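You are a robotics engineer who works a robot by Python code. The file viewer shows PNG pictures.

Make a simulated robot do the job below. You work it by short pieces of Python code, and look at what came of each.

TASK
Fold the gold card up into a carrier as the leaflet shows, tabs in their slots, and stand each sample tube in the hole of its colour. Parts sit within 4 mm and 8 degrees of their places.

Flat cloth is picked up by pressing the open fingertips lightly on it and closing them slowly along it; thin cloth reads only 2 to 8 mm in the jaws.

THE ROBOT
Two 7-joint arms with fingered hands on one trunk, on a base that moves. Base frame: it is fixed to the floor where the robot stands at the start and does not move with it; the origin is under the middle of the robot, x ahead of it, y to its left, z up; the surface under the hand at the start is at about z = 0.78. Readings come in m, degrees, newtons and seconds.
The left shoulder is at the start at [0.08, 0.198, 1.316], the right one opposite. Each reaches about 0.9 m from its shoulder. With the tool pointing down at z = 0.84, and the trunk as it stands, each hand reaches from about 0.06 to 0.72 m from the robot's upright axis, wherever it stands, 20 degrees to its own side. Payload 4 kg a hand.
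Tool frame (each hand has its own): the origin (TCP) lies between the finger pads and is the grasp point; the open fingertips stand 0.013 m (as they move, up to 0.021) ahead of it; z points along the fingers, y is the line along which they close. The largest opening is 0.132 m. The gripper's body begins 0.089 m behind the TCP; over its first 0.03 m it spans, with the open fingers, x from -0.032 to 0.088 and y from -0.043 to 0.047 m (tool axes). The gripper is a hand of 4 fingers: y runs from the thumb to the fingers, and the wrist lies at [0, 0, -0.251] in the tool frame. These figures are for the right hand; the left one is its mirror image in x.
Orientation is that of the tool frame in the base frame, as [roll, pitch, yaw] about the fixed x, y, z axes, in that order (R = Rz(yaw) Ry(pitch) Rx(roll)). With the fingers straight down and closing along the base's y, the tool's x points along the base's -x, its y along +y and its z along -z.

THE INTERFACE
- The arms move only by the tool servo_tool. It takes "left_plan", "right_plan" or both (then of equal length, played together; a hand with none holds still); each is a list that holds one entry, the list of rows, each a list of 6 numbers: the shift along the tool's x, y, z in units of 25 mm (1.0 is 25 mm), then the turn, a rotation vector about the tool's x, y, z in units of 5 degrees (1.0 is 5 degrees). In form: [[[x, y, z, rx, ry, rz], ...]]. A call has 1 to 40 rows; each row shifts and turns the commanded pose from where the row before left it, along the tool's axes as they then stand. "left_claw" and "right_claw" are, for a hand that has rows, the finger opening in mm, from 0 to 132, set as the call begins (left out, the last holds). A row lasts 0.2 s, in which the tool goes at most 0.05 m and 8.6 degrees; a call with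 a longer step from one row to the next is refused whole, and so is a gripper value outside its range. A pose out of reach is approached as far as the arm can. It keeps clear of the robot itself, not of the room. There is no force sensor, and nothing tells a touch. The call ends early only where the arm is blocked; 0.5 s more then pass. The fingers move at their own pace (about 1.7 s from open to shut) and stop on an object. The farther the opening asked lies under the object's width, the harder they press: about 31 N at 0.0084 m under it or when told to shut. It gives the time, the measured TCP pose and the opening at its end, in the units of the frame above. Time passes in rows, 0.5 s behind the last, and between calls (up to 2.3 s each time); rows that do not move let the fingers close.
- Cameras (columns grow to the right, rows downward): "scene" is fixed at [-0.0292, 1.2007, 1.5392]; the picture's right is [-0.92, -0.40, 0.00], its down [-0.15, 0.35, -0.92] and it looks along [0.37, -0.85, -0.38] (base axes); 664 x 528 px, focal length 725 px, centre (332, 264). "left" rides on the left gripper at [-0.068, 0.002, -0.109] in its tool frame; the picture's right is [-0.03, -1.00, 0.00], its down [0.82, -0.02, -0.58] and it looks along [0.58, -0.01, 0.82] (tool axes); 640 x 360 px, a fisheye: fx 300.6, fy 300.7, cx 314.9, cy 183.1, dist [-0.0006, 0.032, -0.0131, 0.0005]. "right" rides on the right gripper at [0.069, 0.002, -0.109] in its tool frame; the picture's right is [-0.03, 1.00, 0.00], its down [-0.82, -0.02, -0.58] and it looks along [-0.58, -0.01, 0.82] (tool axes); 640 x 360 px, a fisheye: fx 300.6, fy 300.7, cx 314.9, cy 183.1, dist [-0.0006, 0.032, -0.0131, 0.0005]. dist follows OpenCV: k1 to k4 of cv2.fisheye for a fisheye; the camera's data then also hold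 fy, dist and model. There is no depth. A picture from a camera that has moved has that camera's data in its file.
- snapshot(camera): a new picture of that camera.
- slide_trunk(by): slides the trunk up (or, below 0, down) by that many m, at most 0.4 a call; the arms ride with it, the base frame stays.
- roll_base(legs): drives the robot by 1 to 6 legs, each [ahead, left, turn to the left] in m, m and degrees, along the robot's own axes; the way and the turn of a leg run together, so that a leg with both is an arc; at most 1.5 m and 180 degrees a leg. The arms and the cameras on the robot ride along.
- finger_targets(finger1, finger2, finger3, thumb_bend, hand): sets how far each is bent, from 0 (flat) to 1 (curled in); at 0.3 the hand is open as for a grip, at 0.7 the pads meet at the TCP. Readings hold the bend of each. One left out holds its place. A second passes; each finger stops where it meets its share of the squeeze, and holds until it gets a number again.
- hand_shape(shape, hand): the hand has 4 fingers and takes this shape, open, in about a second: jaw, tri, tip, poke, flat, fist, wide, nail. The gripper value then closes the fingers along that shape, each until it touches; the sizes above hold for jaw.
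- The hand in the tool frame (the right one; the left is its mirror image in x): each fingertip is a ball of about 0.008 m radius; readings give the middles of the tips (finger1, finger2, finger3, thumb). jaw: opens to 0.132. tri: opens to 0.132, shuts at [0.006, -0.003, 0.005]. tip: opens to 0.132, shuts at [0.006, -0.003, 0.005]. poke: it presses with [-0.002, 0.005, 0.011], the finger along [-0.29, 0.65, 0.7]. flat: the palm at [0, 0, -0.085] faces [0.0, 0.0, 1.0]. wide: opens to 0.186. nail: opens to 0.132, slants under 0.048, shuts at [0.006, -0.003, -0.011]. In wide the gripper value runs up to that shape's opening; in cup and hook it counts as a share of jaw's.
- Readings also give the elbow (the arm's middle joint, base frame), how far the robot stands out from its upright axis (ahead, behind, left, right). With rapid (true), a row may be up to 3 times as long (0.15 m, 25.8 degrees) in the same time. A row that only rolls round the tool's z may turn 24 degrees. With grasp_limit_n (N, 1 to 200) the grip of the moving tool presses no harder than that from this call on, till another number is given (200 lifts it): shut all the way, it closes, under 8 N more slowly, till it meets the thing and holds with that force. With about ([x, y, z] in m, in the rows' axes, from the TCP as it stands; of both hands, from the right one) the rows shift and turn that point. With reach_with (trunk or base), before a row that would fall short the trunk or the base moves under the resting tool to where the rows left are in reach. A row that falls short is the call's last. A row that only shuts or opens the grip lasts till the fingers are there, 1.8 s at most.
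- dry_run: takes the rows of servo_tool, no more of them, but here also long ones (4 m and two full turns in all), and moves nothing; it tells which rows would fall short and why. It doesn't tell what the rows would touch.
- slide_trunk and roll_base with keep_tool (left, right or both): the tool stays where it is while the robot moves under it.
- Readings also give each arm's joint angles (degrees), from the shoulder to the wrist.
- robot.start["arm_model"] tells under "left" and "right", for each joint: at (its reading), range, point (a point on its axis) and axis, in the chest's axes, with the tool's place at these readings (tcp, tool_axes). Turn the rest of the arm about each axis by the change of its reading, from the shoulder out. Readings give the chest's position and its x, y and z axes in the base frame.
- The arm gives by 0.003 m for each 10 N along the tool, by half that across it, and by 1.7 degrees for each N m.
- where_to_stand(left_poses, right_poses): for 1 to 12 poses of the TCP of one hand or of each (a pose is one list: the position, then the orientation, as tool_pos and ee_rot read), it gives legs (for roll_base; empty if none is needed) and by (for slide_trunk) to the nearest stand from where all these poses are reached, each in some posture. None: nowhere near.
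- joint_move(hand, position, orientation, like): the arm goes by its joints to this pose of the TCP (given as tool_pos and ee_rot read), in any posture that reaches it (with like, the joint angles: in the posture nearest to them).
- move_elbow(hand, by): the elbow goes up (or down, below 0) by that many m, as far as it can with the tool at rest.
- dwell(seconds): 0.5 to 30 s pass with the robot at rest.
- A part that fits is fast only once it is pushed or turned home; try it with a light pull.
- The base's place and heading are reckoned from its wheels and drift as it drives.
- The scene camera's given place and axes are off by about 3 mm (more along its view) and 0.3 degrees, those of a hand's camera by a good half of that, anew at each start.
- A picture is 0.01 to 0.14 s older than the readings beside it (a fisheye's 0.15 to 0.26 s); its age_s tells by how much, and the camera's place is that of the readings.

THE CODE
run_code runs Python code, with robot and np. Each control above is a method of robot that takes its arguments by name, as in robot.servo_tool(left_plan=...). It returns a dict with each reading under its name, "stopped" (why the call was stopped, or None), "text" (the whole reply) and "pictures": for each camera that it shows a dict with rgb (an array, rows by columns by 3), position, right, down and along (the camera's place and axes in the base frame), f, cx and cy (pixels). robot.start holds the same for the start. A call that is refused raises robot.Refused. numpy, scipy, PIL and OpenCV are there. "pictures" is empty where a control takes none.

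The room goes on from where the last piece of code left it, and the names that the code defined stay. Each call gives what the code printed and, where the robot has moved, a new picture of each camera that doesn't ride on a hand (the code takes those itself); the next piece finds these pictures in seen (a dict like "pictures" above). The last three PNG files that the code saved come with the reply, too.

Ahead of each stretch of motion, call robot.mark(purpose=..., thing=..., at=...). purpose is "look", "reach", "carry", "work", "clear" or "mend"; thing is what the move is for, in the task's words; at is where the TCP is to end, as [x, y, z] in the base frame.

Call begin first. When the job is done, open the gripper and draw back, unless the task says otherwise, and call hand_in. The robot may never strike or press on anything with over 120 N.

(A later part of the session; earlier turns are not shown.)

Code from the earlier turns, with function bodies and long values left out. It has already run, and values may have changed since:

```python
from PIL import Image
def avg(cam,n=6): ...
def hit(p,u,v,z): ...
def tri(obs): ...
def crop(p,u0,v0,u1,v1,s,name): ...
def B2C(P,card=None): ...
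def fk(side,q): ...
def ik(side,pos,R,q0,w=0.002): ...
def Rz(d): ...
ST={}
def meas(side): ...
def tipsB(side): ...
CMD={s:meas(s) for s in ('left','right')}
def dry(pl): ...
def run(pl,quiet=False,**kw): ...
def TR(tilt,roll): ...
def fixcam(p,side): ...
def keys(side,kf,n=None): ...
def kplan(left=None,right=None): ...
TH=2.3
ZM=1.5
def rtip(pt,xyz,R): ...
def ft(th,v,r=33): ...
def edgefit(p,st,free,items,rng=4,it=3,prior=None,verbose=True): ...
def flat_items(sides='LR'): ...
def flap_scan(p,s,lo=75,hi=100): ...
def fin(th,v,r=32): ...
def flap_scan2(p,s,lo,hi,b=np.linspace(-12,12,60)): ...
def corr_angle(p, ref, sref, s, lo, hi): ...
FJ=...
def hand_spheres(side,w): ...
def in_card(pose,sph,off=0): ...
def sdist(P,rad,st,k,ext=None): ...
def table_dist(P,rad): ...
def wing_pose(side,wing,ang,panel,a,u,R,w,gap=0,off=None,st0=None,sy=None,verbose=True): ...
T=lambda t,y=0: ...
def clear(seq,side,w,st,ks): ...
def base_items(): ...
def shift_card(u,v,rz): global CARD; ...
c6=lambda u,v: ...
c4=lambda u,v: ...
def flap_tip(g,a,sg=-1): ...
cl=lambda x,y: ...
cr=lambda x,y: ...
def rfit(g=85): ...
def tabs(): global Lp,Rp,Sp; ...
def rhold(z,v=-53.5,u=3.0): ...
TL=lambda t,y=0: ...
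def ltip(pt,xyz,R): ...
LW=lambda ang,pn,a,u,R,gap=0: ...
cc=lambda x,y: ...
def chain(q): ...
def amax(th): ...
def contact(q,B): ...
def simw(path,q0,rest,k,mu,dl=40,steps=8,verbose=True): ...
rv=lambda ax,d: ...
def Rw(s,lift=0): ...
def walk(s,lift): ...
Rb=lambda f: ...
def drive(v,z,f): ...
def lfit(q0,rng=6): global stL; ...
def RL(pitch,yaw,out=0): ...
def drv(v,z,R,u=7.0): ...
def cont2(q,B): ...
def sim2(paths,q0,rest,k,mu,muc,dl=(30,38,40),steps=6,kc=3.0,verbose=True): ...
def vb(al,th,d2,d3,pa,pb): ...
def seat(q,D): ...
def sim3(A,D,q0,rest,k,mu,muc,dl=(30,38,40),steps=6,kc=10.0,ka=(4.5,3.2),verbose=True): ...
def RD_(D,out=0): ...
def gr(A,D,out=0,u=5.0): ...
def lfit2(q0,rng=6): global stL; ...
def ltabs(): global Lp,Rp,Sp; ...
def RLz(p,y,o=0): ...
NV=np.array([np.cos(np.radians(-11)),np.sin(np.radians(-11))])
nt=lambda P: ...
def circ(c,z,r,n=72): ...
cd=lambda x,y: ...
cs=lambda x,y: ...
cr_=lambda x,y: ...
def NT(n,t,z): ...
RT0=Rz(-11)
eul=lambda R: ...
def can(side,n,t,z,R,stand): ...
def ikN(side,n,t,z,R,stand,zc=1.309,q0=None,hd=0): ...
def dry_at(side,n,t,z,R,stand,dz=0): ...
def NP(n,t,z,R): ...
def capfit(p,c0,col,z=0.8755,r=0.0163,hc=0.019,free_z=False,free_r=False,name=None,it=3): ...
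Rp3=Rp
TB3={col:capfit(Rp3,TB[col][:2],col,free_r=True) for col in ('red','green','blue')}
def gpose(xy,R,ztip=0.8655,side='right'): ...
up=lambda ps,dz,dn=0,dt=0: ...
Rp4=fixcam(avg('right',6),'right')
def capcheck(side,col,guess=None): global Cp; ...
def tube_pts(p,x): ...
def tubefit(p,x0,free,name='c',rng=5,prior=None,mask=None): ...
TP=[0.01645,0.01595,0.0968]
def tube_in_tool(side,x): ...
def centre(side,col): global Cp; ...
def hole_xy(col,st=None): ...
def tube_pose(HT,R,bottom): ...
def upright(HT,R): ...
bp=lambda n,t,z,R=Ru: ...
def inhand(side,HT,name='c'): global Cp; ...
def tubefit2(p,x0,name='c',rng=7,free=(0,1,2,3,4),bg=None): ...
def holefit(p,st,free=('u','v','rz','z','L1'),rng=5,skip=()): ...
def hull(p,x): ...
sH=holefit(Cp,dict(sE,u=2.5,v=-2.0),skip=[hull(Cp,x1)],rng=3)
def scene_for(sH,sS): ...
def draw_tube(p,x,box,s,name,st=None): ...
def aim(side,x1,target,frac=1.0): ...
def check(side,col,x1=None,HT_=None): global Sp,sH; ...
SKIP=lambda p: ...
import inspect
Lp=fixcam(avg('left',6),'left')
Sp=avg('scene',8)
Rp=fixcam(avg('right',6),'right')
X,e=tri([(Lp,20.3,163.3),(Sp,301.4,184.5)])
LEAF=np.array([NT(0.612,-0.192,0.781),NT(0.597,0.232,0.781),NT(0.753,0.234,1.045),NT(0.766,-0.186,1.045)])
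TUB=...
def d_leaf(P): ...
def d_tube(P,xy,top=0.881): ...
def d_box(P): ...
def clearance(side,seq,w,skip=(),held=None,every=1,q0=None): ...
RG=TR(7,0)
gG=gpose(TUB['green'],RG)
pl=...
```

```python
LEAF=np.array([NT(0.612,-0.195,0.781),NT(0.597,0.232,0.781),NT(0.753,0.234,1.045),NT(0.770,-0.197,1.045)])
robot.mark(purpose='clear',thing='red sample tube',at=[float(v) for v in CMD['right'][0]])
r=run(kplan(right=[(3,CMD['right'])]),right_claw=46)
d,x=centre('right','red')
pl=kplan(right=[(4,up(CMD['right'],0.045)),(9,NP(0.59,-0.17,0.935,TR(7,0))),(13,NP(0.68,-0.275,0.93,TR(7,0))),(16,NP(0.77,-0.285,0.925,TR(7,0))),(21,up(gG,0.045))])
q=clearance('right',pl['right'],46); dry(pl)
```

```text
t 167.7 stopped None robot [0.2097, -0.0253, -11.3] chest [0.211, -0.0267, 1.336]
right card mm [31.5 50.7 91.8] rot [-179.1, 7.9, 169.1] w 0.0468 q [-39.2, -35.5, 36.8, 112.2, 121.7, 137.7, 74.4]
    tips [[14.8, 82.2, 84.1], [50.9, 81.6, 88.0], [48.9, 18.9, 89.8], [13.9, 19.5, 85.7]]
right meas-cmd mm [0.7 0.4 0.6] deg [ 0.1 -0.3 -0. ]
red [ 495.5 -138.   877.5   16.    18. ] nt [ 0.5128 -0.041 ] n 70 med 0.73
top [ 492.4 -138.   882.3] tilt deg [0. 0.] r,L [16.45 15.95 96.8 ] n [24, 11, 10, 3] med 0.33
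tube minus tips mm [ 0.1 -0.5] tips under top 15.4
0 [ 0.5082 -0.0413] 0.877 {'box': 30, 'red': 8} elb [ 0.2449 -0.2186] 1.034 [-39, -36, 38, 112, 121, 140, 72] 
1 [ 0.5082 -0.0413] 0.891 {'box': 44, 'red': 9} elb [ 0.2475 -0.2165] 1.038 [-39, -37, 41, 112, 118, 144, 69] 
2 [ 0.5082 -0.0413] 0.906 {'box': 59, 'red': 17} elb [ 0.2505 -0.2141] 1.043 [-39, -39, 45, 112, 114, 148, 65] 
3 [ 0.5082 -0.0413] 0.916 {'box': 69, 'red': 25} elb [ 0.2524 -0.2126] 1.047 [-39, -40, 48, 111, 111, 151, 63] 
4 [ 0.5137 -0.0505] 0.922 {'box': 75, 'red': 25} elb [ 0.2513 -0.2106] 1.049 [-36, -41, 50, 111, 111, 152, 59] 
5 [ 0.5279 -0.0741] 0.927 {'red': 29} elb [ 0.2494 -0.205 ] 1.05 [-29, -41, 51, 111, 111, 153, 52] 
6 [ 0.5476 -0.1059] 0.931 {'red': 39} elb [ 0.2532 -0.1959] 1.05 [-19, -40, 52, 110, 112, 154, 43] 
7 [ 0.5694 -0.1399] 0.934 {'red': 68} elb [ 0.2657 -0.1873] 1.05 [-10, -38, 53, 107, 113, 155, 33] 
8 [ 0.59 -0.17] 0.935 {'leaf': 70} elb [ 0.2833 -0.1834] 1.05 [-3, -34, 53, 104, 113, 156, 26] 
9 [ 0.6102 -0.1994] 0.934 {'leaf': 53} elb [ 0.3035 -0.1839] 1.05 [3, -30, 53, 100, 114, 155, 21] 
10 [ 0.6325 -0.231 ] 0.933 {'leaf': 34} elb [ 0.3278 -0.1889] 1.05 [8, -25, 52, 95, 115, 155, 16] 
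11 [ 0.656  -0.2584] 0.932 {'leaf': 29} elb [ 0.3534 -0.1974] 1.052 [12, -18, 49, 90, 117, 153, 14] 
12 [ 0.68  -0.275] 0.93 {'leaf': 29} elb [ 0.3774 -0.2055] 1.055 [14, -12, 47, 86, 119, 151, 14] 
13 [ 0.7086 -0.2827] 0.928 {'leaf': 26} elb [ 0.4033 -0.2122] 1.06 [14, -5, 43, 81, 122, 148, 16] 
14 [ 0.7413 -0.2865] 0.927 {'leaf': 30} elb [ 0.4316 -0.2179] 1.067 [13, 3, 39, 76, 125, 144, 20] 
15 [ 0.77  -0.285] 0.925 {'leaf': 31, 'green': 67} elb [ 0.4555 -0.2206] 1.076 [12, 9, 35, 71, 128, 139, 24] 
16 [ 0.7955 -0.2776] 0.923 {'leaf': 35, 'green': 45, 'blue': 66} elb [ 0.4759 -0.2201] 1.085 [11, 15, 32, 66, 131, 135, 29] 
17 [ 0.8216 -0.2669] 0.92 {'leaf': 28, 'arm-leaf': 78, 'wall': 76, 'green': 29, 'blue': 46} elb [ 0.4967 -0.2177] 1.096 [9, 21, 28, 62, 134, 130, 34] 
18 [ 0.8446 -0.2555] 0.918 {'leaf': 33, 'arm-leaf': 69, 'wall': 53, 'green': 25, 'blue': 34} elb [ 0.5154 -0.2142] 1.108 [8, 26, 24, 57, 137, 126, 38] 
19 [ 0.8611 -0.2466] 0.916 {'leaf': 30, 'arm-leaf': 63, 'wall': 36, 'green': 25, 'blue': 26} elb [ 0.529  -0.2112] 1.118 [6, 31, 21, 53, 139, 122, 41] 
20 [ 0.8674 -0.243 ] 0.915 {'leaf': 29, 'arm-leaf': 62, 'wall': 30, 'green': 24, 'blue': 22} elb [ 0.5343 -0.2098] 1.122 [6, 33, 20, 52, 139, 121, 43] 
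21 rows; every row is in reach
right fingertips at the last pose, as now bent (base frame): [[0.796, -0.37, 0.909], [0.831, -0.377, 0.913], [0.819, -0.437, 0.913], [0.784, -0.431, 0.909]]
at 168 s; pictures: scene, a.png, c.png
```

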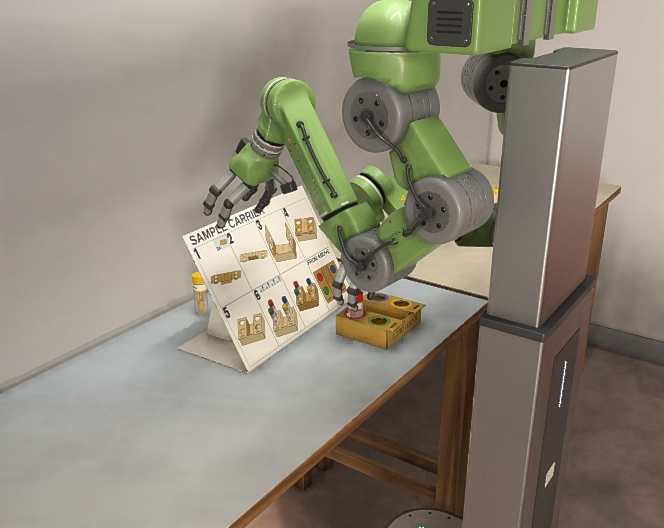

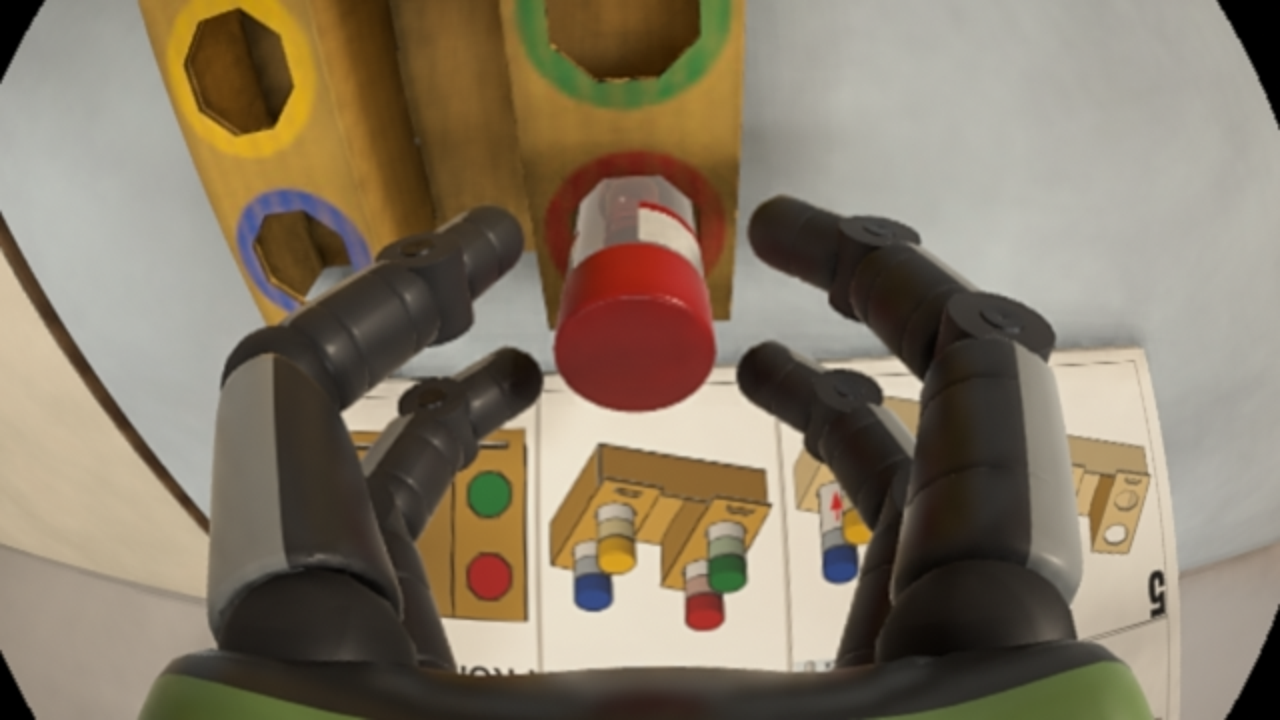

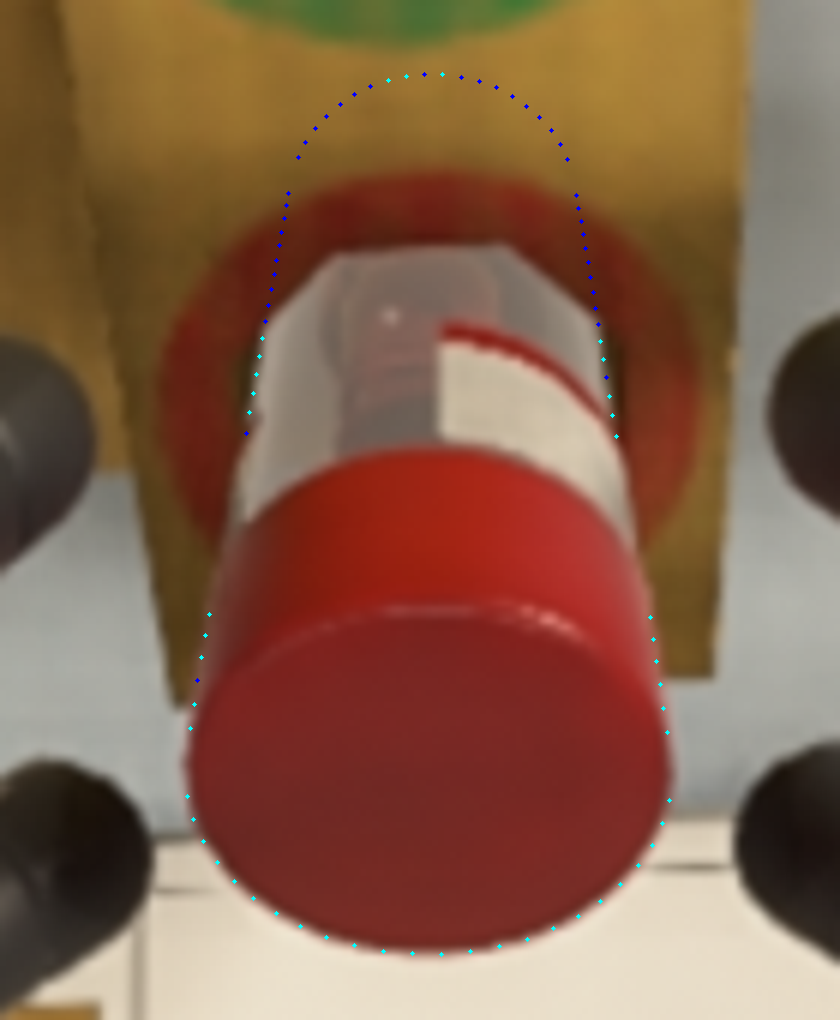

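```python
print(TH,ZM)
tgt=pl['right'][-1][0]
robot.mark(purpose='reach',thing='green sample tube',at=[float(v) for v in gG[0]])
r=run(pl)
Rp=fixcam(avg('right',6),'right'); Image.fromarray(Rp['rgb']).resize((1280,720),Image.BICUBIC).save('a.png')
ps=avg('scene',6); crop(ps,310,250,440,360,9,'b'); print(ST['right_elbow'],nt(np.array(ST['right_elbow'])))
```

```text
2.3 1.5
t 173.0 stopped None robot [0.2097, -0.0253, -11.3] chest [0.2126, -0.0283, 1.3356]
right card mm [ 385.2 -159.4  136.8] rot [179.8, 7.2, 169.0] w 0.0467 q [5.7, 29.9, 25.7, 49.0, 139.8, 120.4, 43.0]
    tips [[368.4, -127.8, 130.0], [404.6, -128.5, 133.4], [402.5, -191.2, 133.9], [367.5, -190.6, 130.3]]
right meas-cmd mm [0.3 0.7 1.3] deg [ 0.2 -0.2  0. ]
[0.4832, -0.3083, 1.1225] [ 0.5331 -0.2104]
at 173 s; pictures: scene, a.png, b.png
```

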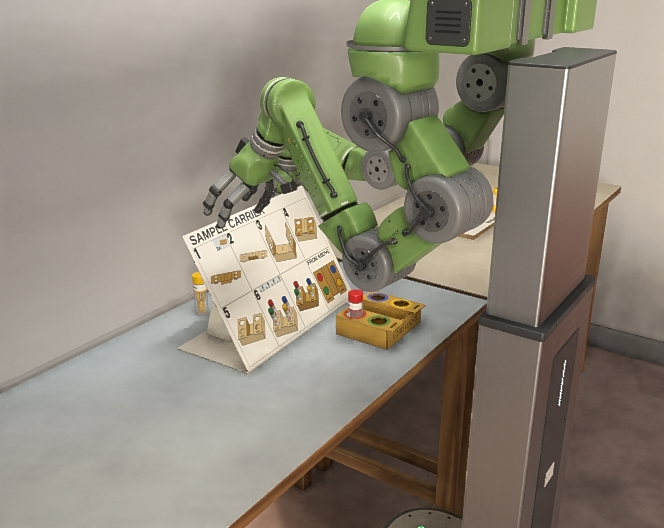

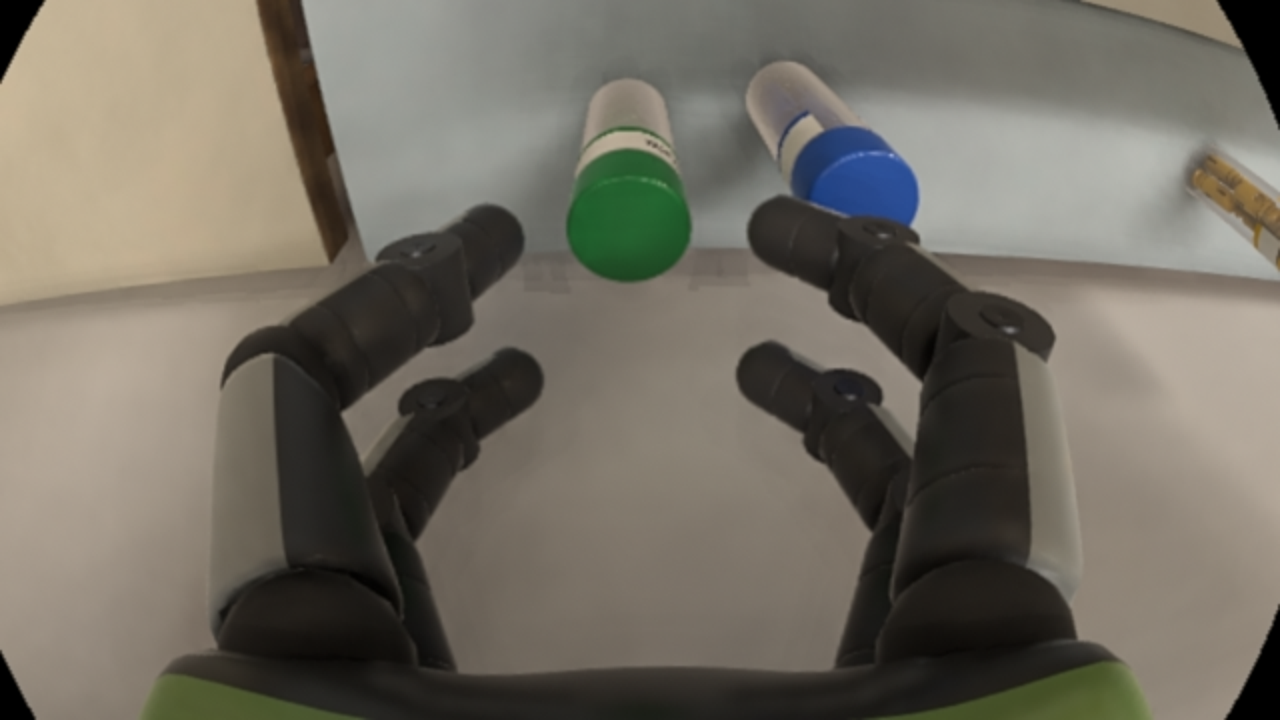

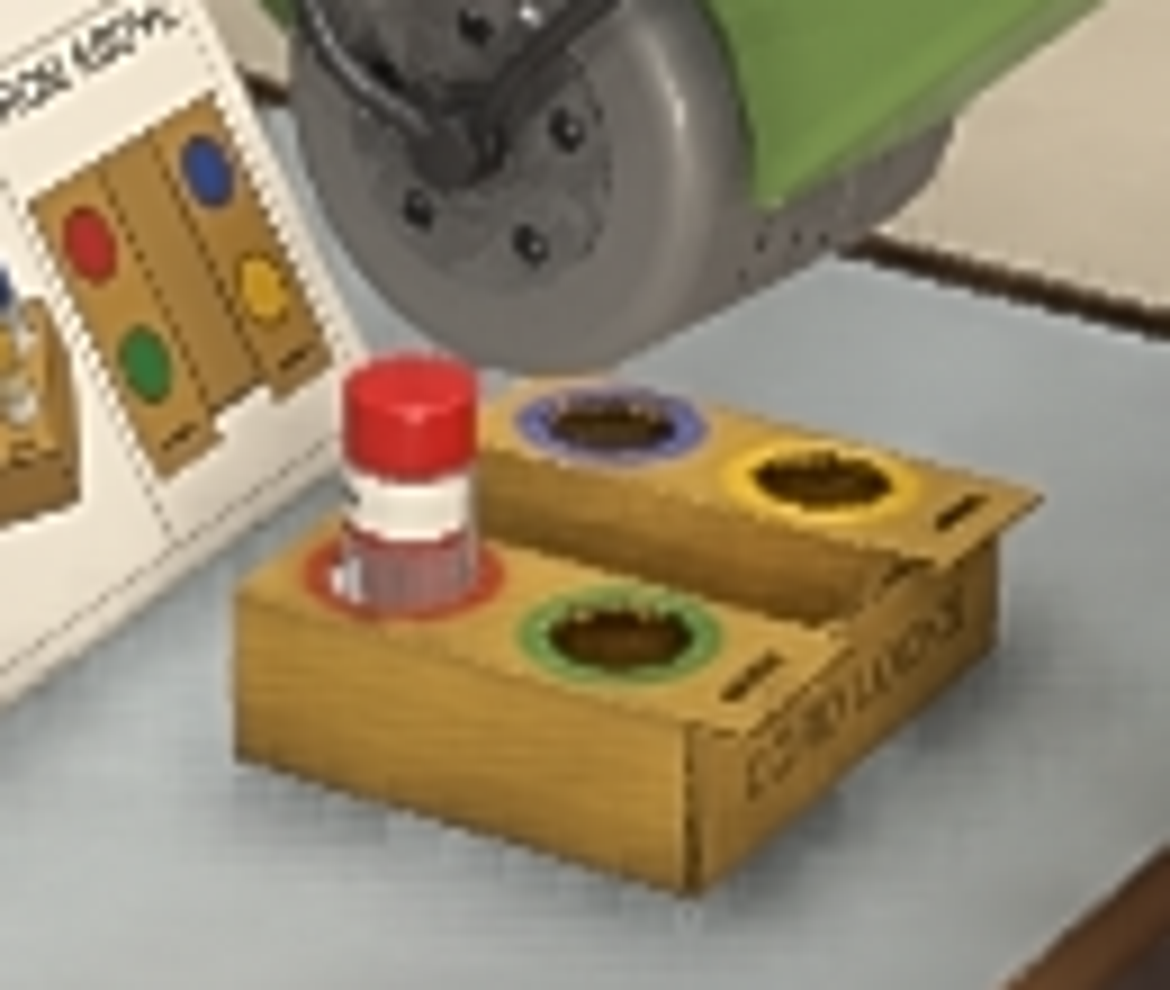

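```python
RpG=Rp
xg=capfit(Rp,hit(Rp,315,114,0.8775)[:2],'green',r=0.016,hc=0.018,z=0.8775); xg=tubefit(Rp,[xg[0],xg[1],0.8775,0,0]+TP,[0,1,2],name='c')
xb_=capfit(Rp,hit(Rp,432,97,0.8775)[:2],'blue',r=0.016,hc=0.018,z=0.8775); xb_=tubefit(Rp,[xb_[0],xb_[1],0.8775,0,0]+TP,[0,1,2],name='b')
print(nt(xg),nt(xb_),'yellow foot',nt(hit(Rp,603,87,0.782)))
print('wall foot',nt(hit(Rp,np.array([250,360,480,620]),np.array([126,124,127,139]),0.78)))
print('plate edge',nt(hit(Rp,np.array([545,615]),np.array([1,22]),0.782)))
m=tipsB('right').mean(0); print('tips',nt(m),m[2])
```

```text
green [ 804.6 -405.   877.5   16.    18. ] nt [ 0.8671 -0.244 ] n 88 med 0.12
top [ 804.3 -404.9  878.7] tilt deg [0. 0.] r,L [16.45 15.95 96.8 ] n [24, 12, 31, 20] med 0.20
blue [ 808.8 -340.7  877.5   16.    18. ] nt [ 0.8589 -0.1801] n 61 med 0.16
top [ 808.5 -340.9  878.8] tilt deg [0. 0.] r,L [16.45 15.95 96.8 ] n [9, 6, 30, 20] med 0.19
[ 0.8667 -0.244 ] [ 0.8587 -0.1804] yellow foot [0.8674 0.0826]
wall foot [[ 0.9306 -0.3049]
 [ 0.9321 -0.2027]
 [ 0.9332 -0.0765]
 [ 0.9365  0.1787]]
plate edge [[ 0.7967 -0.0415]
 [ 0.7921  0.0644]]
tips [ 0.8682 -0.2424] 0.9119041185590389
at 173 s; pictures: c.png, b.png
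```

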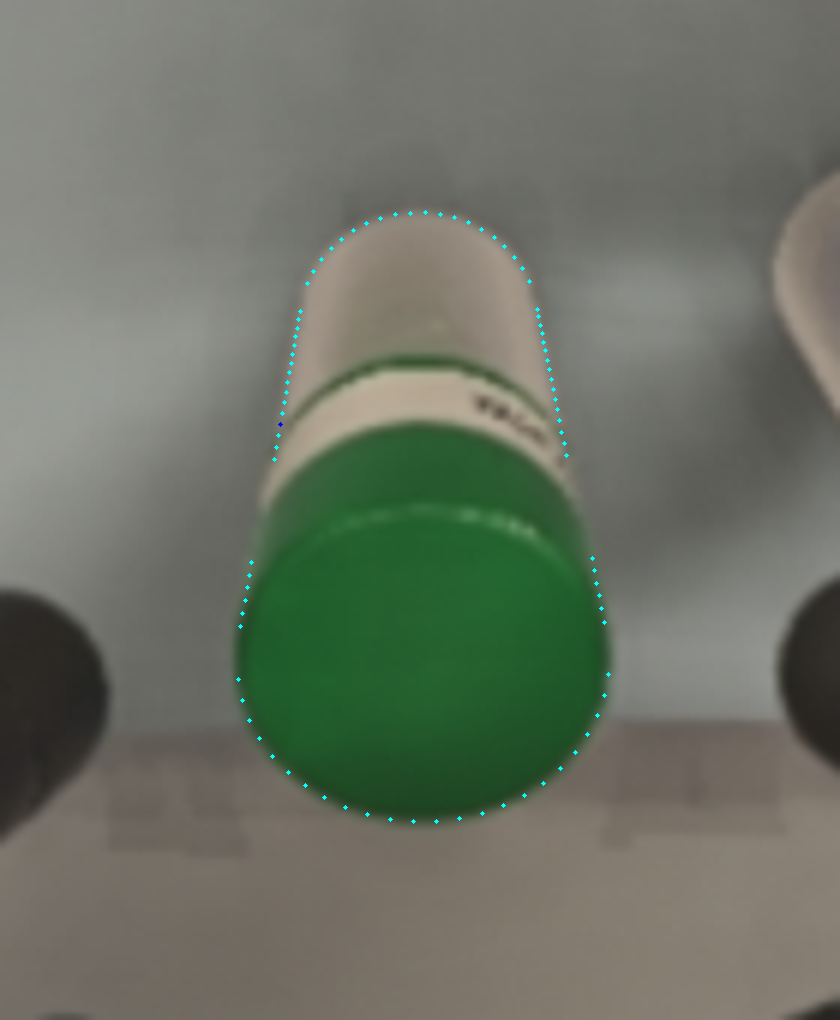

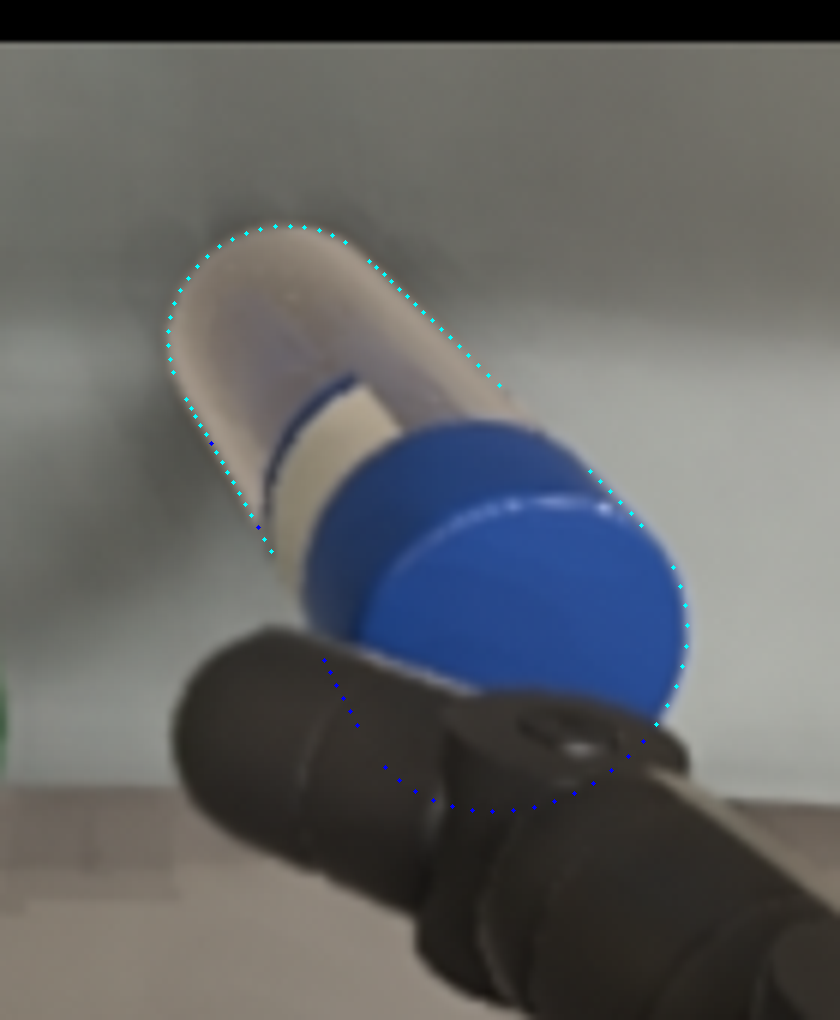

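```python
TUB['green']=xg[:2].copy(); TUB['blue']=xb_[:2].copy(); TUB['yellow']=NT(0.8674,0.0826,0)[:2]
off=np.r_[(CMD['right'][0]-meas('right')[0])[:2],0]
gG=gpose(TUB['green'],RG,ztip=0.8660); gG=(gG[0]+off,gG[1])
pl=kplan(right=[(2,up(gG,0.030)),(6,gG)])
for w in (46,38): print(w); clearance('right',pl['right'],w,every=2)
print(FJ)
```

```text
46
0 [ 0.8666 -0.2438] 0.91 {'leaf': 31, 'arm-leaf': 59, 'wall': 31, 'green': 20, 'blue': 19} elb [ 0.5326 -0.2107] 1.124 [6, 30, 25, 48, 141, 119, 44] 
2 [ 0.8659 -0.2447] 0.892 {'leaf': 37, 'arm-leaf': 47, 'wall': 32, 'green': 10, 'blue': 9} elb [ 0.5307 -0.2108] 1.119 [6, 30, 23, 48, 143, 115, 45] 
4 [ 0.8659 -0.2447] 0.874 {'leaf': 43, 'arm-leaf': 33, 'wall': 32, 'green': 9, 'blue': 1} elb [ 0.53   -0.2108] 1.115 [6, 31, 20, 47, 145, 111, 47] 
5 [ 0.8659 -0.2447] 0.871 {'leaf': 44, 'arm-leaf': 31, 'wall': 32, 'green': 9, 'blue': -1} elb [ 0.5299 -0.2108] 1.115 [6, 31, 20, 47, 145, 111, 48] 
38
0 [ 0.8666 -0.2438] 0.91 {'leaf': 31, 'arm-leaf': 59, 'wall': 31, 'green': 18, 'blue': 21} elb [ 0.5326 -0.2107] 1.124 [6, 30, 25, 48, 141, 119, 44] 
2 [ 0.8659 -0.2447] 0.892 {'leaf': 37, 'arm-leaf': 47, 'wall': 32, 'green': 7, 'blue': 12} elb [ 0.5307 -0.2108] 1.119 [6, 30, 23, 48, 143, 115, 45] 
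4 [ 0.8659 -0.2447] 0.874 {'leaf': 43, 'arm-leaf': 33, 'wall': 32, 'green': 6, 'blue': 3} elb [ 0.53   -0.2108] 1.115 [6, 31, 20, 47, 145, 111, 47] 
5 [ 0.8659 -0.2447] 0.871 {'leaf': 44, 'arm-leaf': 31, 'wall': 32, 'green': 6, 'blue': 1} elb [ 0.5299 -0.2108] 1.115 [6, 31, 20, 47, 145, 111, 48] 
{0: ((8, 5), (25, -13), (38, -45)), 30: ((23, 5), (37, -15), (46, -48)), 60: ((38, 5), (47, -18), (52, -50)), 100: ((58, 5), (59, -20), (57, -52)), 132: ((74, 5), (66.5, -20), (56, -52))}
at 173 s; pictures: none, as the robot has not moved
```

```python
def d_tube(P,xy,top=None):
    top=top or (0.8825 if xy@NV<0.6 else 0.879)
    r=np.maximum(np.linalg.norm(P[:,:2]-xy,axis=1)-0.0165,0); return np.hypot(r,np.maximum(P[:,2]-top,0))
for yaw in (0,5,9):
  for w in (30,34):
    gG=gpose(TUB['green'],Rz(yaw)@TR(7,0),ztip=0.8670); print(yaw,w,end=' '); clearance('right',[gG],w)
```

```text
0 30 0 [ 0.8661 -0.244 ] 0.872 {'leaf': 43, 'arm-leaf': 32, 'wall': 31, 'green': 3, 'blue': 3} elb [ 0.5302 -0.2105] 1.115 [6, 31, 20, 47, 145, 111, 48] 
0 34 0 [ 0.8661 -0.244 ] 0.872 {'leaf': 43, 'arm-leaf': 32, 'wall': 31, 'green': 5, 'blue': 3} elb [ 0.5302 -0.2105] 1.115 [6, 31, 20, 47, 145, 111, 48] 
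5 30 0 [ 0.8661 -0.244 ] 0.872 {'leaf': 48, 'arm-leaf': 33, 'wall': 31, 'green': 3, 'blue': 6} elb [ 0.5304 -0.2117] 1.116 [6, 31, 20, 47, 145, 111, 43] 
5 34 0 [ 0.8661 -0.244 ] 0.872 {'leaf': 48, 'arm-leaf': 33, 'wall': 31, 'green': 5, 'blue': 5} elb [ 0.5304 -0.2117] 1.116 [6, 31, 20, 47, 145, 111, 43] 
9 30 0 [ 0.8661 -0.2441] 0.872 {'leaf': 49, 'arm-leaf': 34, 'wall': 32, 'green': 3, 'blue': 7} elb [ 0.5308 -0.2127] 1.116 [6, 31, 20, 46, 146, 111, 38] 
9 34 0 [ 0.8661 -0.2441] 0.872 {'leaf': 49, 'arm-leaf': 34, 'wall': 32, 'green': 5, 'blue': 6} elb [ 0.5308 -0.2127] 1.116 [6, 31, 20, 46, 146, 111, 38]
at 173 s; pictures: none, as the robot has not moved
```

```python
gG=gpose(TUB['green'],Rz(8)@TR(7,0),ztip=0.8660); gG=(gG[0]+off,gG[1])
robot.mark(purpose='reach',thing='green sample tube',at=[float(v) for v in gG[0]])
pl=kplan(right=[(2,up(gG,0.030)),(6,gG)])
r=run(pl,right_claw=35)
d,x=centre('right','green')
```

```text
t 174.7 stopped None robot [0.2097, -0.0253, -11.3] chest [0.2129, -0.0278, 1.3298]
right card mm [ 385.7 -162.2   91.5] rot [179.8, 7.1, 177.1] w 0.035 q [6.4, 31.5, 19.6, 48.0, 145.2, 112.5, 38.5]
    tips [[365.7, -139.4, 84.6], [401.7, -134.8, 88.7], [406.6, -185.0, 88.3], [371.8, -188.3, 84.4]]
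right meas-cmd mm [ 2.3 -0.3  0.5] deg [ 0.2 -0.1  0.1]
green [ 805.  -406.5  877.5   16.    18. ] nt [ 0.8678 -0.2454] n 86 med 0.31
top [ 805.6 -406.6  877.4] tilt deg [0. 0.] r,L [16.45 15.95 96.8 ] n [23, 0, 30, 20] med 0.20
tube minus tips mm [-0.7 -0.5] tips under top 10.8
at 175 s; pictures: scene, a.png, c.png
```

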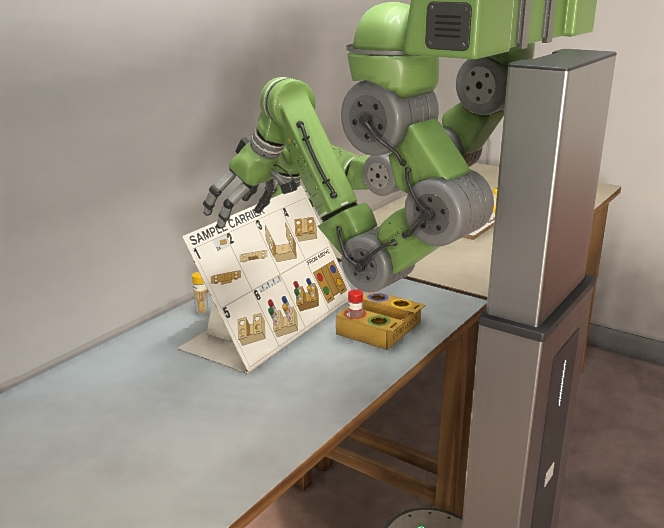

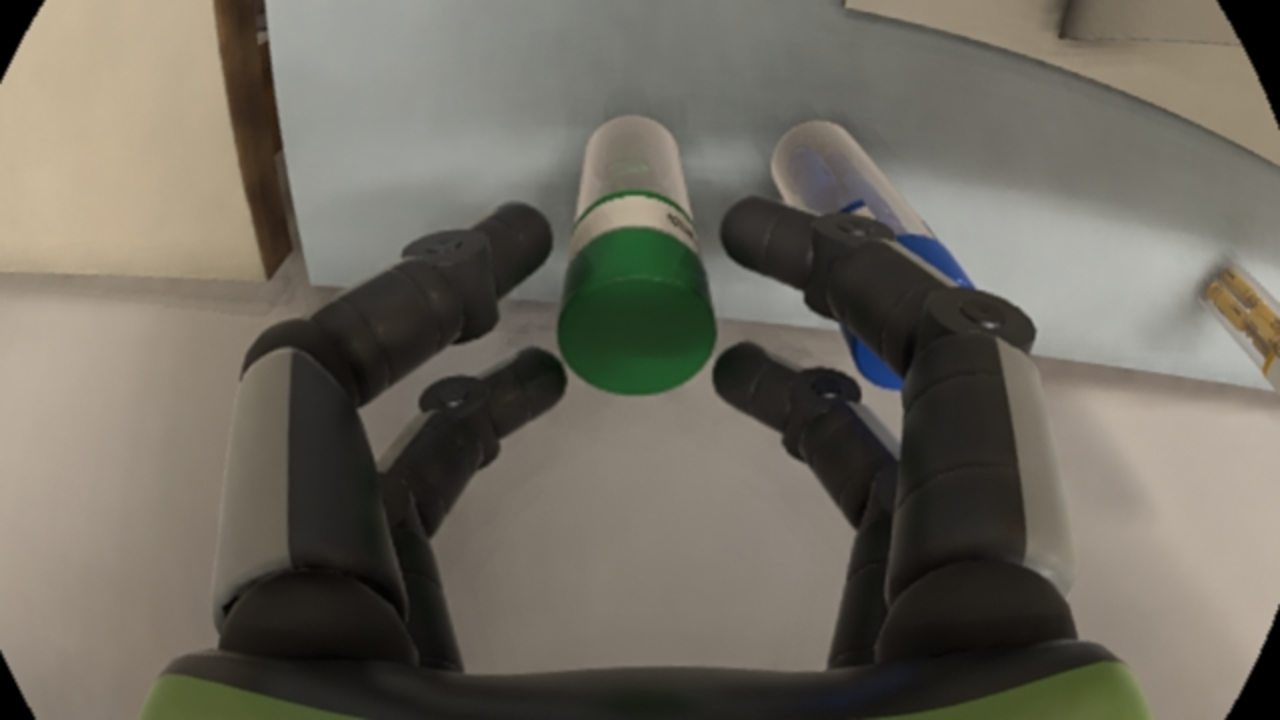

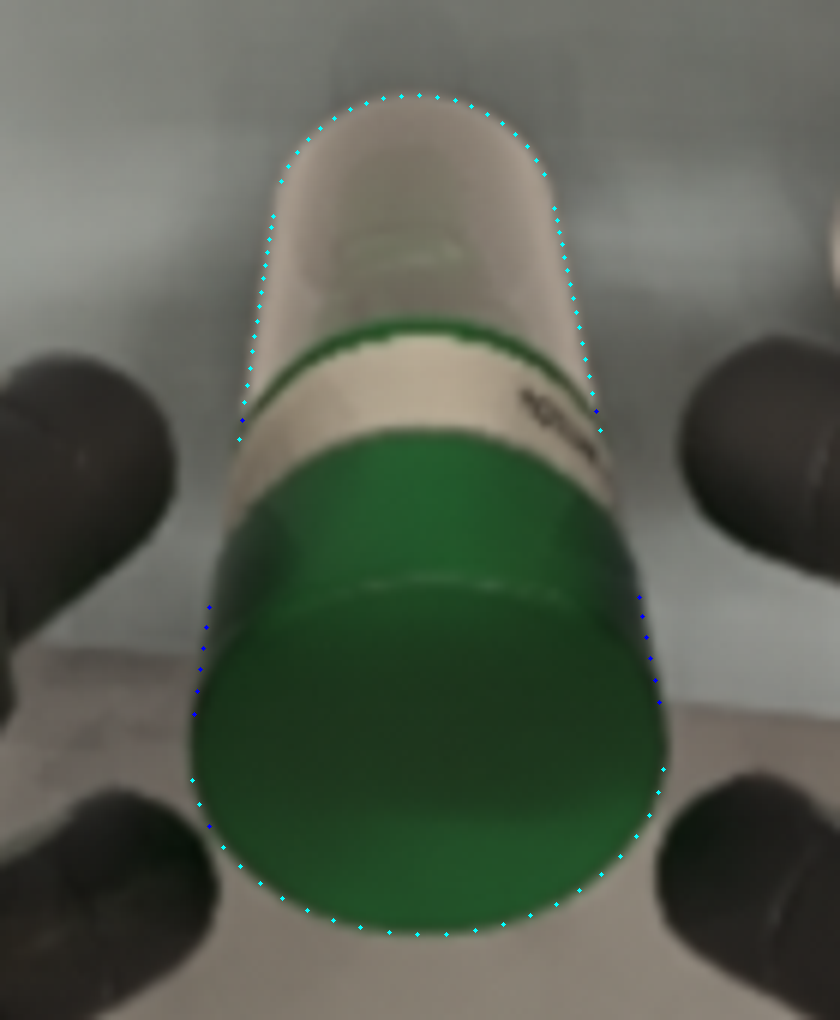

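```python
tg=(CMD['right'][0]+np.r_[d*0.8,-0.002],CMD['right'][1])
r=run(kplan(right=[(2,tg),(5,tg)]),right_claw=0,grasp_limit_n=12)
Cp=fixcam(avg('right',6),'right'); Image.fromarray(Cp['rgb']).resize((1280,720),Image.BICUBIC).save('a.png')
xh=tubefit(Cp,[x[0],x[1],x[2],0,0]+TP,[0,1,2,3,4],name='c'); xh0=tubefit(Cp,[x[0],x[1],x[2],0,0]+TP,[0,1,2],name=None)
HTg=tube_in_tool('right',xh0); print(HTg,tube_in_tool('right',xh), ST['right_fingertips'])
```

```text
t 176.1 stopped None robot [0.2097, -0.0253, -11.3] chest [0.2129, -0.0278, 1.3298]
right card mm [ 384.4 -160.2   89.7] rot [179.8, 7.1, 177.1] w 0.0127 q [6.4, 31.5, 19.4, 48.0, 145.3, 112.1, 38.7]
    tips [[365.6, -149.3, 83.0], [401.7, -147.2, 88.3], [404.6, -169.9, 87.8], [368.3, -175.4, 83.8]]
right meas-cmd mm [1.6 2.2 0.7] deg [ 0.2 -0.1  0.1]
top [ 806.1 -404.2  877.1] tilt deg [0.1 0.2] r,L [16.45 15.95 96.8 ] n [11, 0, 18, 20] med 0.21
top [ 806.5 -404.   876.8] tilt deg [0. 0.] r,L [16.45 15.95 96.8 ] n [9, 0, 18, 20] med 0.29
(array([-0.0028,  0.0001, -0.0068]), array([ 0.1236, -0.0035,  0.9923])) (array([-0.0024, -0.0001, -0.0072]), array([ 0.1214, -0.0001,  0.9926])) [[0.0181, 0.013, 0.0045], [-0.0184, 0.0109, 0.0037], [-0.0185, -0.012, 0.0042], [0.0184, -0.0133, 0.0036]]
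at 176 s; pictures: scene, a.png, c.png
```

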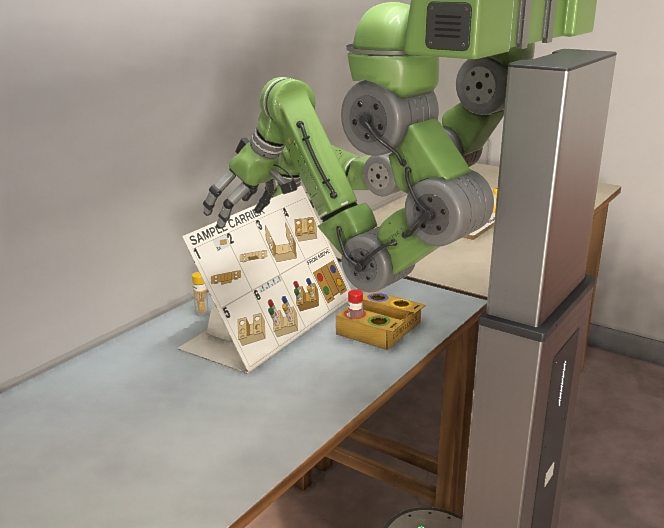

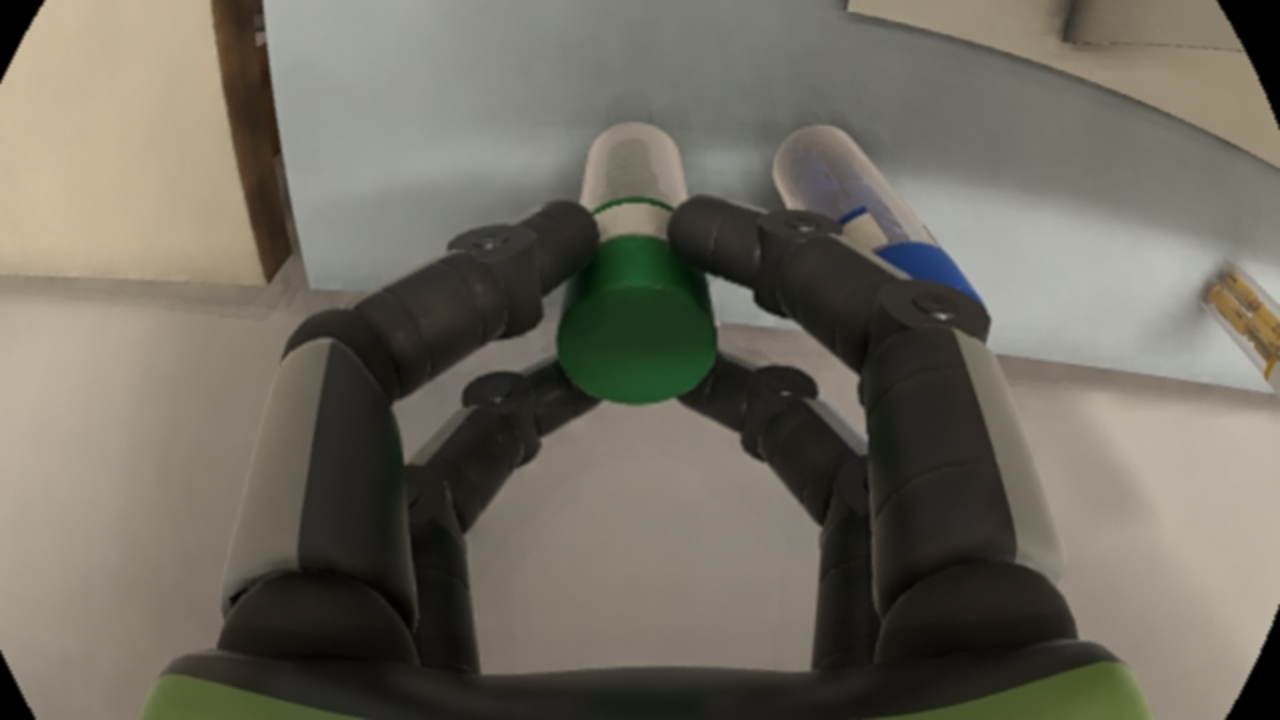

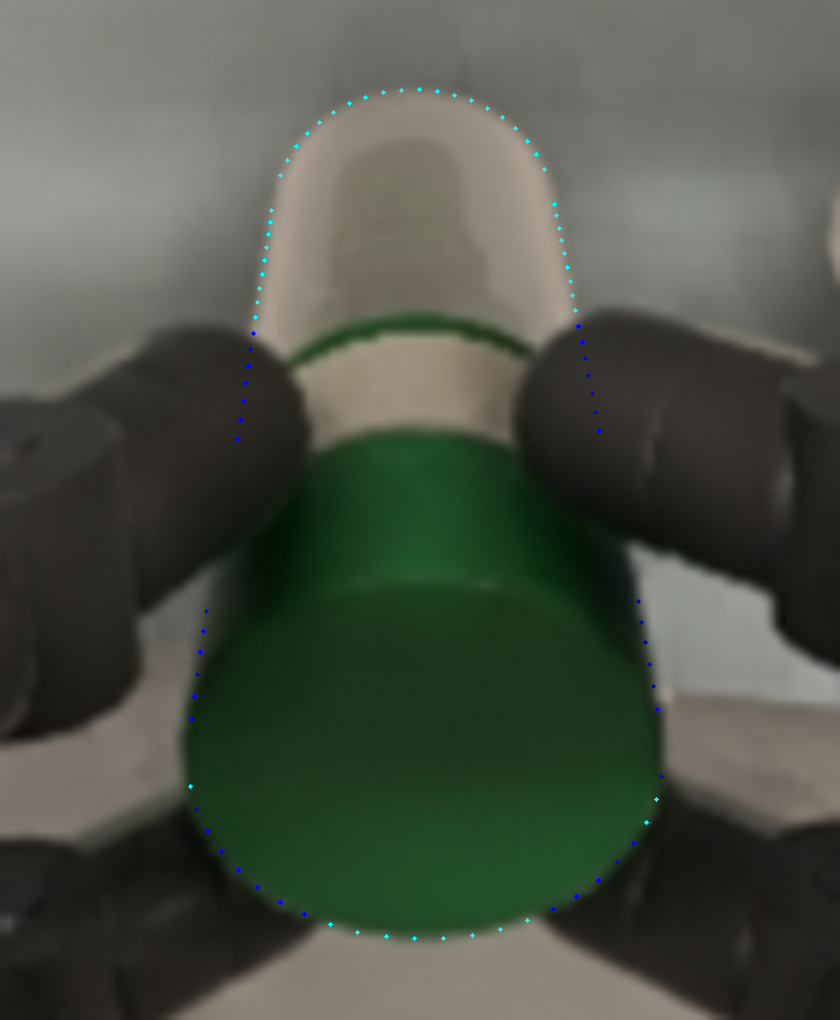

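```python
HTg=tube_in_tool('right',xh)
Hg=hole_xy('green',sH); print(nt(Hg),Hg[2])
Rh=RT0@TR(7,0)
hov=tube_pose(HTg,Rh,Hg+[0,0,0.014]); hov=(hov[0]-NT(0.0015,0.0007,0),hov[1]); print(nt(hov[0]),hov[0][2])
pl=kplan(right=[(3,up(CMD['right'],0.028,-0.003,-0.003)),(7,NP(0.79,-0.283,0.925,Rz(6)@TR(7,0))),(11,NP(0.66,-0.272,0.938,Rz(3)@TR(7,0))),(15,NP(0.565,-0.185,0.945,TR(7,0))),(19,NP(0.475,-0.10,0.945,TR(7,0))),(24,hov)])
q=clearance('right',pl['right'],12,skip=('green',),held=HTg); dry(pl)
```

```text
[ 0.4516 -0.0423] 0.8277606397513502
[ 0.4485 -0.0428] 0.9311417856222001
0 [ 0.865  -0.2457] 0.874 {'leaf': 49, 'arm-leaf': 35, 'wall': 33, 'blue': 14, 'foot': 5, 'T-tubes': 33} elb [ 0.53   -0.2128] 1.109 [7, 31, 20, 48, 145, 113, 38] 
1 [ 0.864  -0.2468] 0.886 {'leaf': 49, 'arm-leaf': 43, 'wall': 34, 'blue': 21, 'foot': 17, 'T-tubes': 34} elb [ 0.5297 -0.2133] 1.111 [7, 30, 22, 49, 143, 116, 36] 
2 [ 0.8624 -0.2483] 0.897 {'leaf': 47, 'arm-leaf': 52, 'wall': 35, 'blue': 29, 'foot': 28, 'T-tubes': 35} elb [ 0.5291 -0.214 ] 1.113 [7, 30, 23, 50, 142, 119, 35] 
3 [ 0.8545 -0.2538] 0.905 {'leaf': 41, 'arm-leaf': 60, 'wall': 43, 'blue': 37, 'foot': 36, 'T-tubes': 40} elb [ 0.5231 -0.216 ] 1.11 [8, 27, 26, 52, 140, 122, 33] 
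4 [ 0.8371 -0.2642] 0.913 {'leaf': 35, 'arm-leaf': 70, 'wall': 61, 'blue': 50, 'foot': 43, 'T-tubes': 53} elb [ 0.5094 -0.2194] 1.102 [9, 23, 29, 56, 137, 127, 29] 
5 [ 0.8142 -0.2753] 0.92 {'leaf': 37, 'blue': 67, 'foot': 50, 'T-tubes': 71} elb [ 0.4915 -0.2224] 1.093 [11, 17, 34, 60, 134, 132, 25] 
6 [ 0.79  -0.283] 0.925 {'leaf': 42, 'foot': 56} elb [ 0.4725 -0.2233] 1.085 [12, 12, 38, 64, 131, 136, 21] 
7 [ 0.7613 -0.2854] 0.929 {'leaf': 39, 'foot': 60} elb [ 0.449  -0.2212] 1.076 [13, 5, 43, 69, 127, 141, 17] 
8 [ 0.7262 -0.284 ] 0.933 {'leaf': 34, 'T-leaf': 75, 'foot': 63} elb [ 0.4192 -0.2162] 1.068 [14, -4, 48, 74, 124, 146, 13] 
9 [ 0.6905 -0.2793] 0.936 {'leaf': 38, 'T-leaf': 67, 'foot': 66} elb [ 0.3877 -0.2092] 1.062 [15, -13, 53, 80, 120, 150, 10] 
10 [ 0.66  -0.272] 0.938 {'leaf': 47, 'T-leaf': 60, 'foot': 69} elb [ 0.3596 -0.2018] 1.059 [15, -20, 57, 85, 118, 153, 9] 
11 [ 0.6349 -0.2577] 0.94 {'leaf': 55, 'T-leaf': 48, 'foot': 71} elb [ 0.3344 -0.194 ] 1.058 [13, -27, 59, 90, 116, 155, 9] 
12 [ 0.6111 -0.235 ] 0.943 {'leaf': 62, 'T-leaf': 39, 'foot': 73} elb [ 0.3084 -0.1868] 1.058 [10, -34, 61, 95, 115, 156, 13] 
13 [ 0.588  -0.2091] 0.944 {'leaf': 78, 'T-leaf': 45, 'foot': 75} elb [ 0.2827 -0.1829] 1.059 [5, -39, 62, 100, 114, 156, 17] 
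14 [ 0.565 -0.185] 0.945 {'T-leaf': 63, 'foot': 76} elb [ 0.2583 -0.1836] 1.06 [0, -44, 61, 106, 113, 156, 23] 
15 [ 0.5395 -0.1625] 0.945 {'foot': 76} elb [ 0.2334 -0.1895] 1.061 [-6, -49, 60, 111, 113, 155, 29] 
16 [ 0.5126 -0.1394] 0.945 {'red': 80, 'foot': 76, 'T-tubes': 66} elb [ 0.2112 -0.2026] 1.064 [-13, -53, 58, 117, 113, 154, 37] 
17 [ 0.4895 -0.1179] 0.945 {'red': 67, 'foot': 76, 'T-tubes': 47} elb [ 0.1989 -0.2205] 1.067 [-22, -55, 56, 121, 113, 153, 46] 
18 [ 0.475 -0.1  ] 0.945 {'red': 59, 'foot': 76, 'T-tubes': 36} elb [ 0.1987 -0.2349] 1.069 [-29, -56, 56, 122, 112, 153, 53] 
19 [ 0.4669 -0.0842] 0.944 {'red': 54, 'foot': 74, 'T-tubes': 29} elb [ 0.2049 -0.2437] 1.069 [-35, -56, 56, 121, 111, 153, 58] 
20 [ 0.4596 -0.0688] 0.94 {'red': 49, 'foot': 71, 'T-tubes': 25} elb [ 0.2129 -0.2499] 1.067 [-40, -56, 56, 120, 111, 153, 63] 
21 [ 0.4538 -0.0556] 0.936 {'red': 47, 'foot': 67, 'T-tubes': 26} elb [ 0.2208 -0.2531] 1.065 [-45, -55, 55, 119, 111, 153, 68] 
22 [ 0.4499 -0.0463] 0.933 {'red': 46, 'foot': 63, 'T-tubes': 28} elb [ 0.2265 -0.2542] 1.064 [-47, -54, 55, 118, 111, 153, 71] 
23 [ 0.4485 -0.0428] 0.931 {'red': 46, 'foot': 62, 'T-tubes': 29} elb [ 0.2287 -0.2544] 1.063 [-48, -53, 55, 118, 111, 152, 72] 
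24 rows; every row is in reach
right fingertips at the last pose, as now bent (base frame): [[0.419, -0.112, 0.923], [0.454, -0.12, 0.929], [0.449, -0.142, 0.929], [0.413, -0.136, 0.924]]
at 176 s; pictures: scene
```

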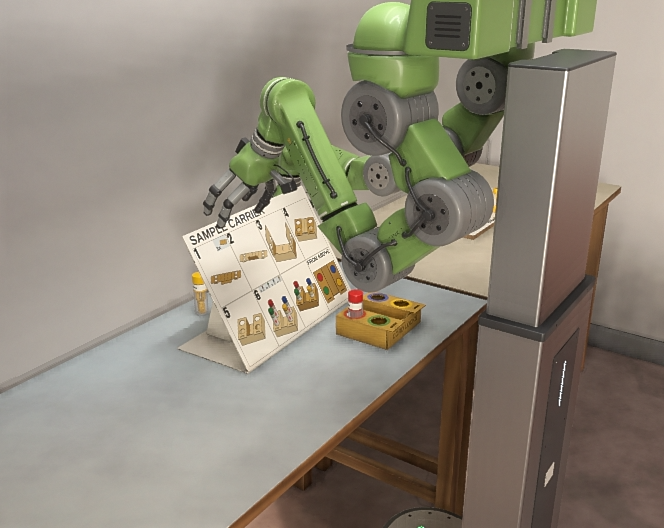

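```python
robot.mark(purpose='carry',thing='green sample tube',at=[float(v) for v in hov[0]-[0,0,0.059]])
r=run(pl)
PLACED={'red':[*hole_xy('red',sH)[:2],0.882,0,0]+TP}
SKIP=lambda p:[hull(p,x) for x in PLACED.values()]
x1,Hh=check('right','green',HT_=HTg); print(ST['right_fingertips'])
```

```text
t 181.4 stopped None robot [0.2097, -0.0253, -11.3] chest [0.2119, -0.0275, 1.3319]
right card mm [-27.8  51.2 149. ] rot [179.9, 7.1, 169.0] w 0.0115 q [-48.7, -46.2, 45.8, 122.5, 103.0, 160.5, 64.4]
    tips [[-45.5, 61.8, 143.0], [-9.0, 61.1, 147.7], [-9.2, 38.8, 147.1], [-45.5, 39.7, 142.5]]
right meas-cmd mm [ 1.1  1.  -2.1] deg [ 0.1 -0.1  0. ]
top [ 432.2 -127.8  939.1] bottom [ 439.4 -126.8  842.6] tilt deg [4.3 0.6] n [19, 0, 13, 20] med 0.22
{'u': 1.66, 'v': -0.41, 'rz': -0.2, 'z': -1.0, 'L1': 89.01} n 78 med 0.24
top [ 432.1 -127.8  939.1] bottom [ 439.4 -126.8  842.6] tilt deg [4.3 0.6] n [19, 0, 13, 20] med 0.20
foot - hole: n 3.9 t 1.7 z 16.1
{'u': 9.59, 'v': 1.8} n 153 med px 0.28
[[0.0186, 0.0101, 0.0037], [-0.0183, 0.0103, 0.0036], [-0.0185, -0.012, 0.0042], [0.0181, -0.012, 0.0043]]
at 181 s; pictures: scene, a.png, c.png, s.png
```

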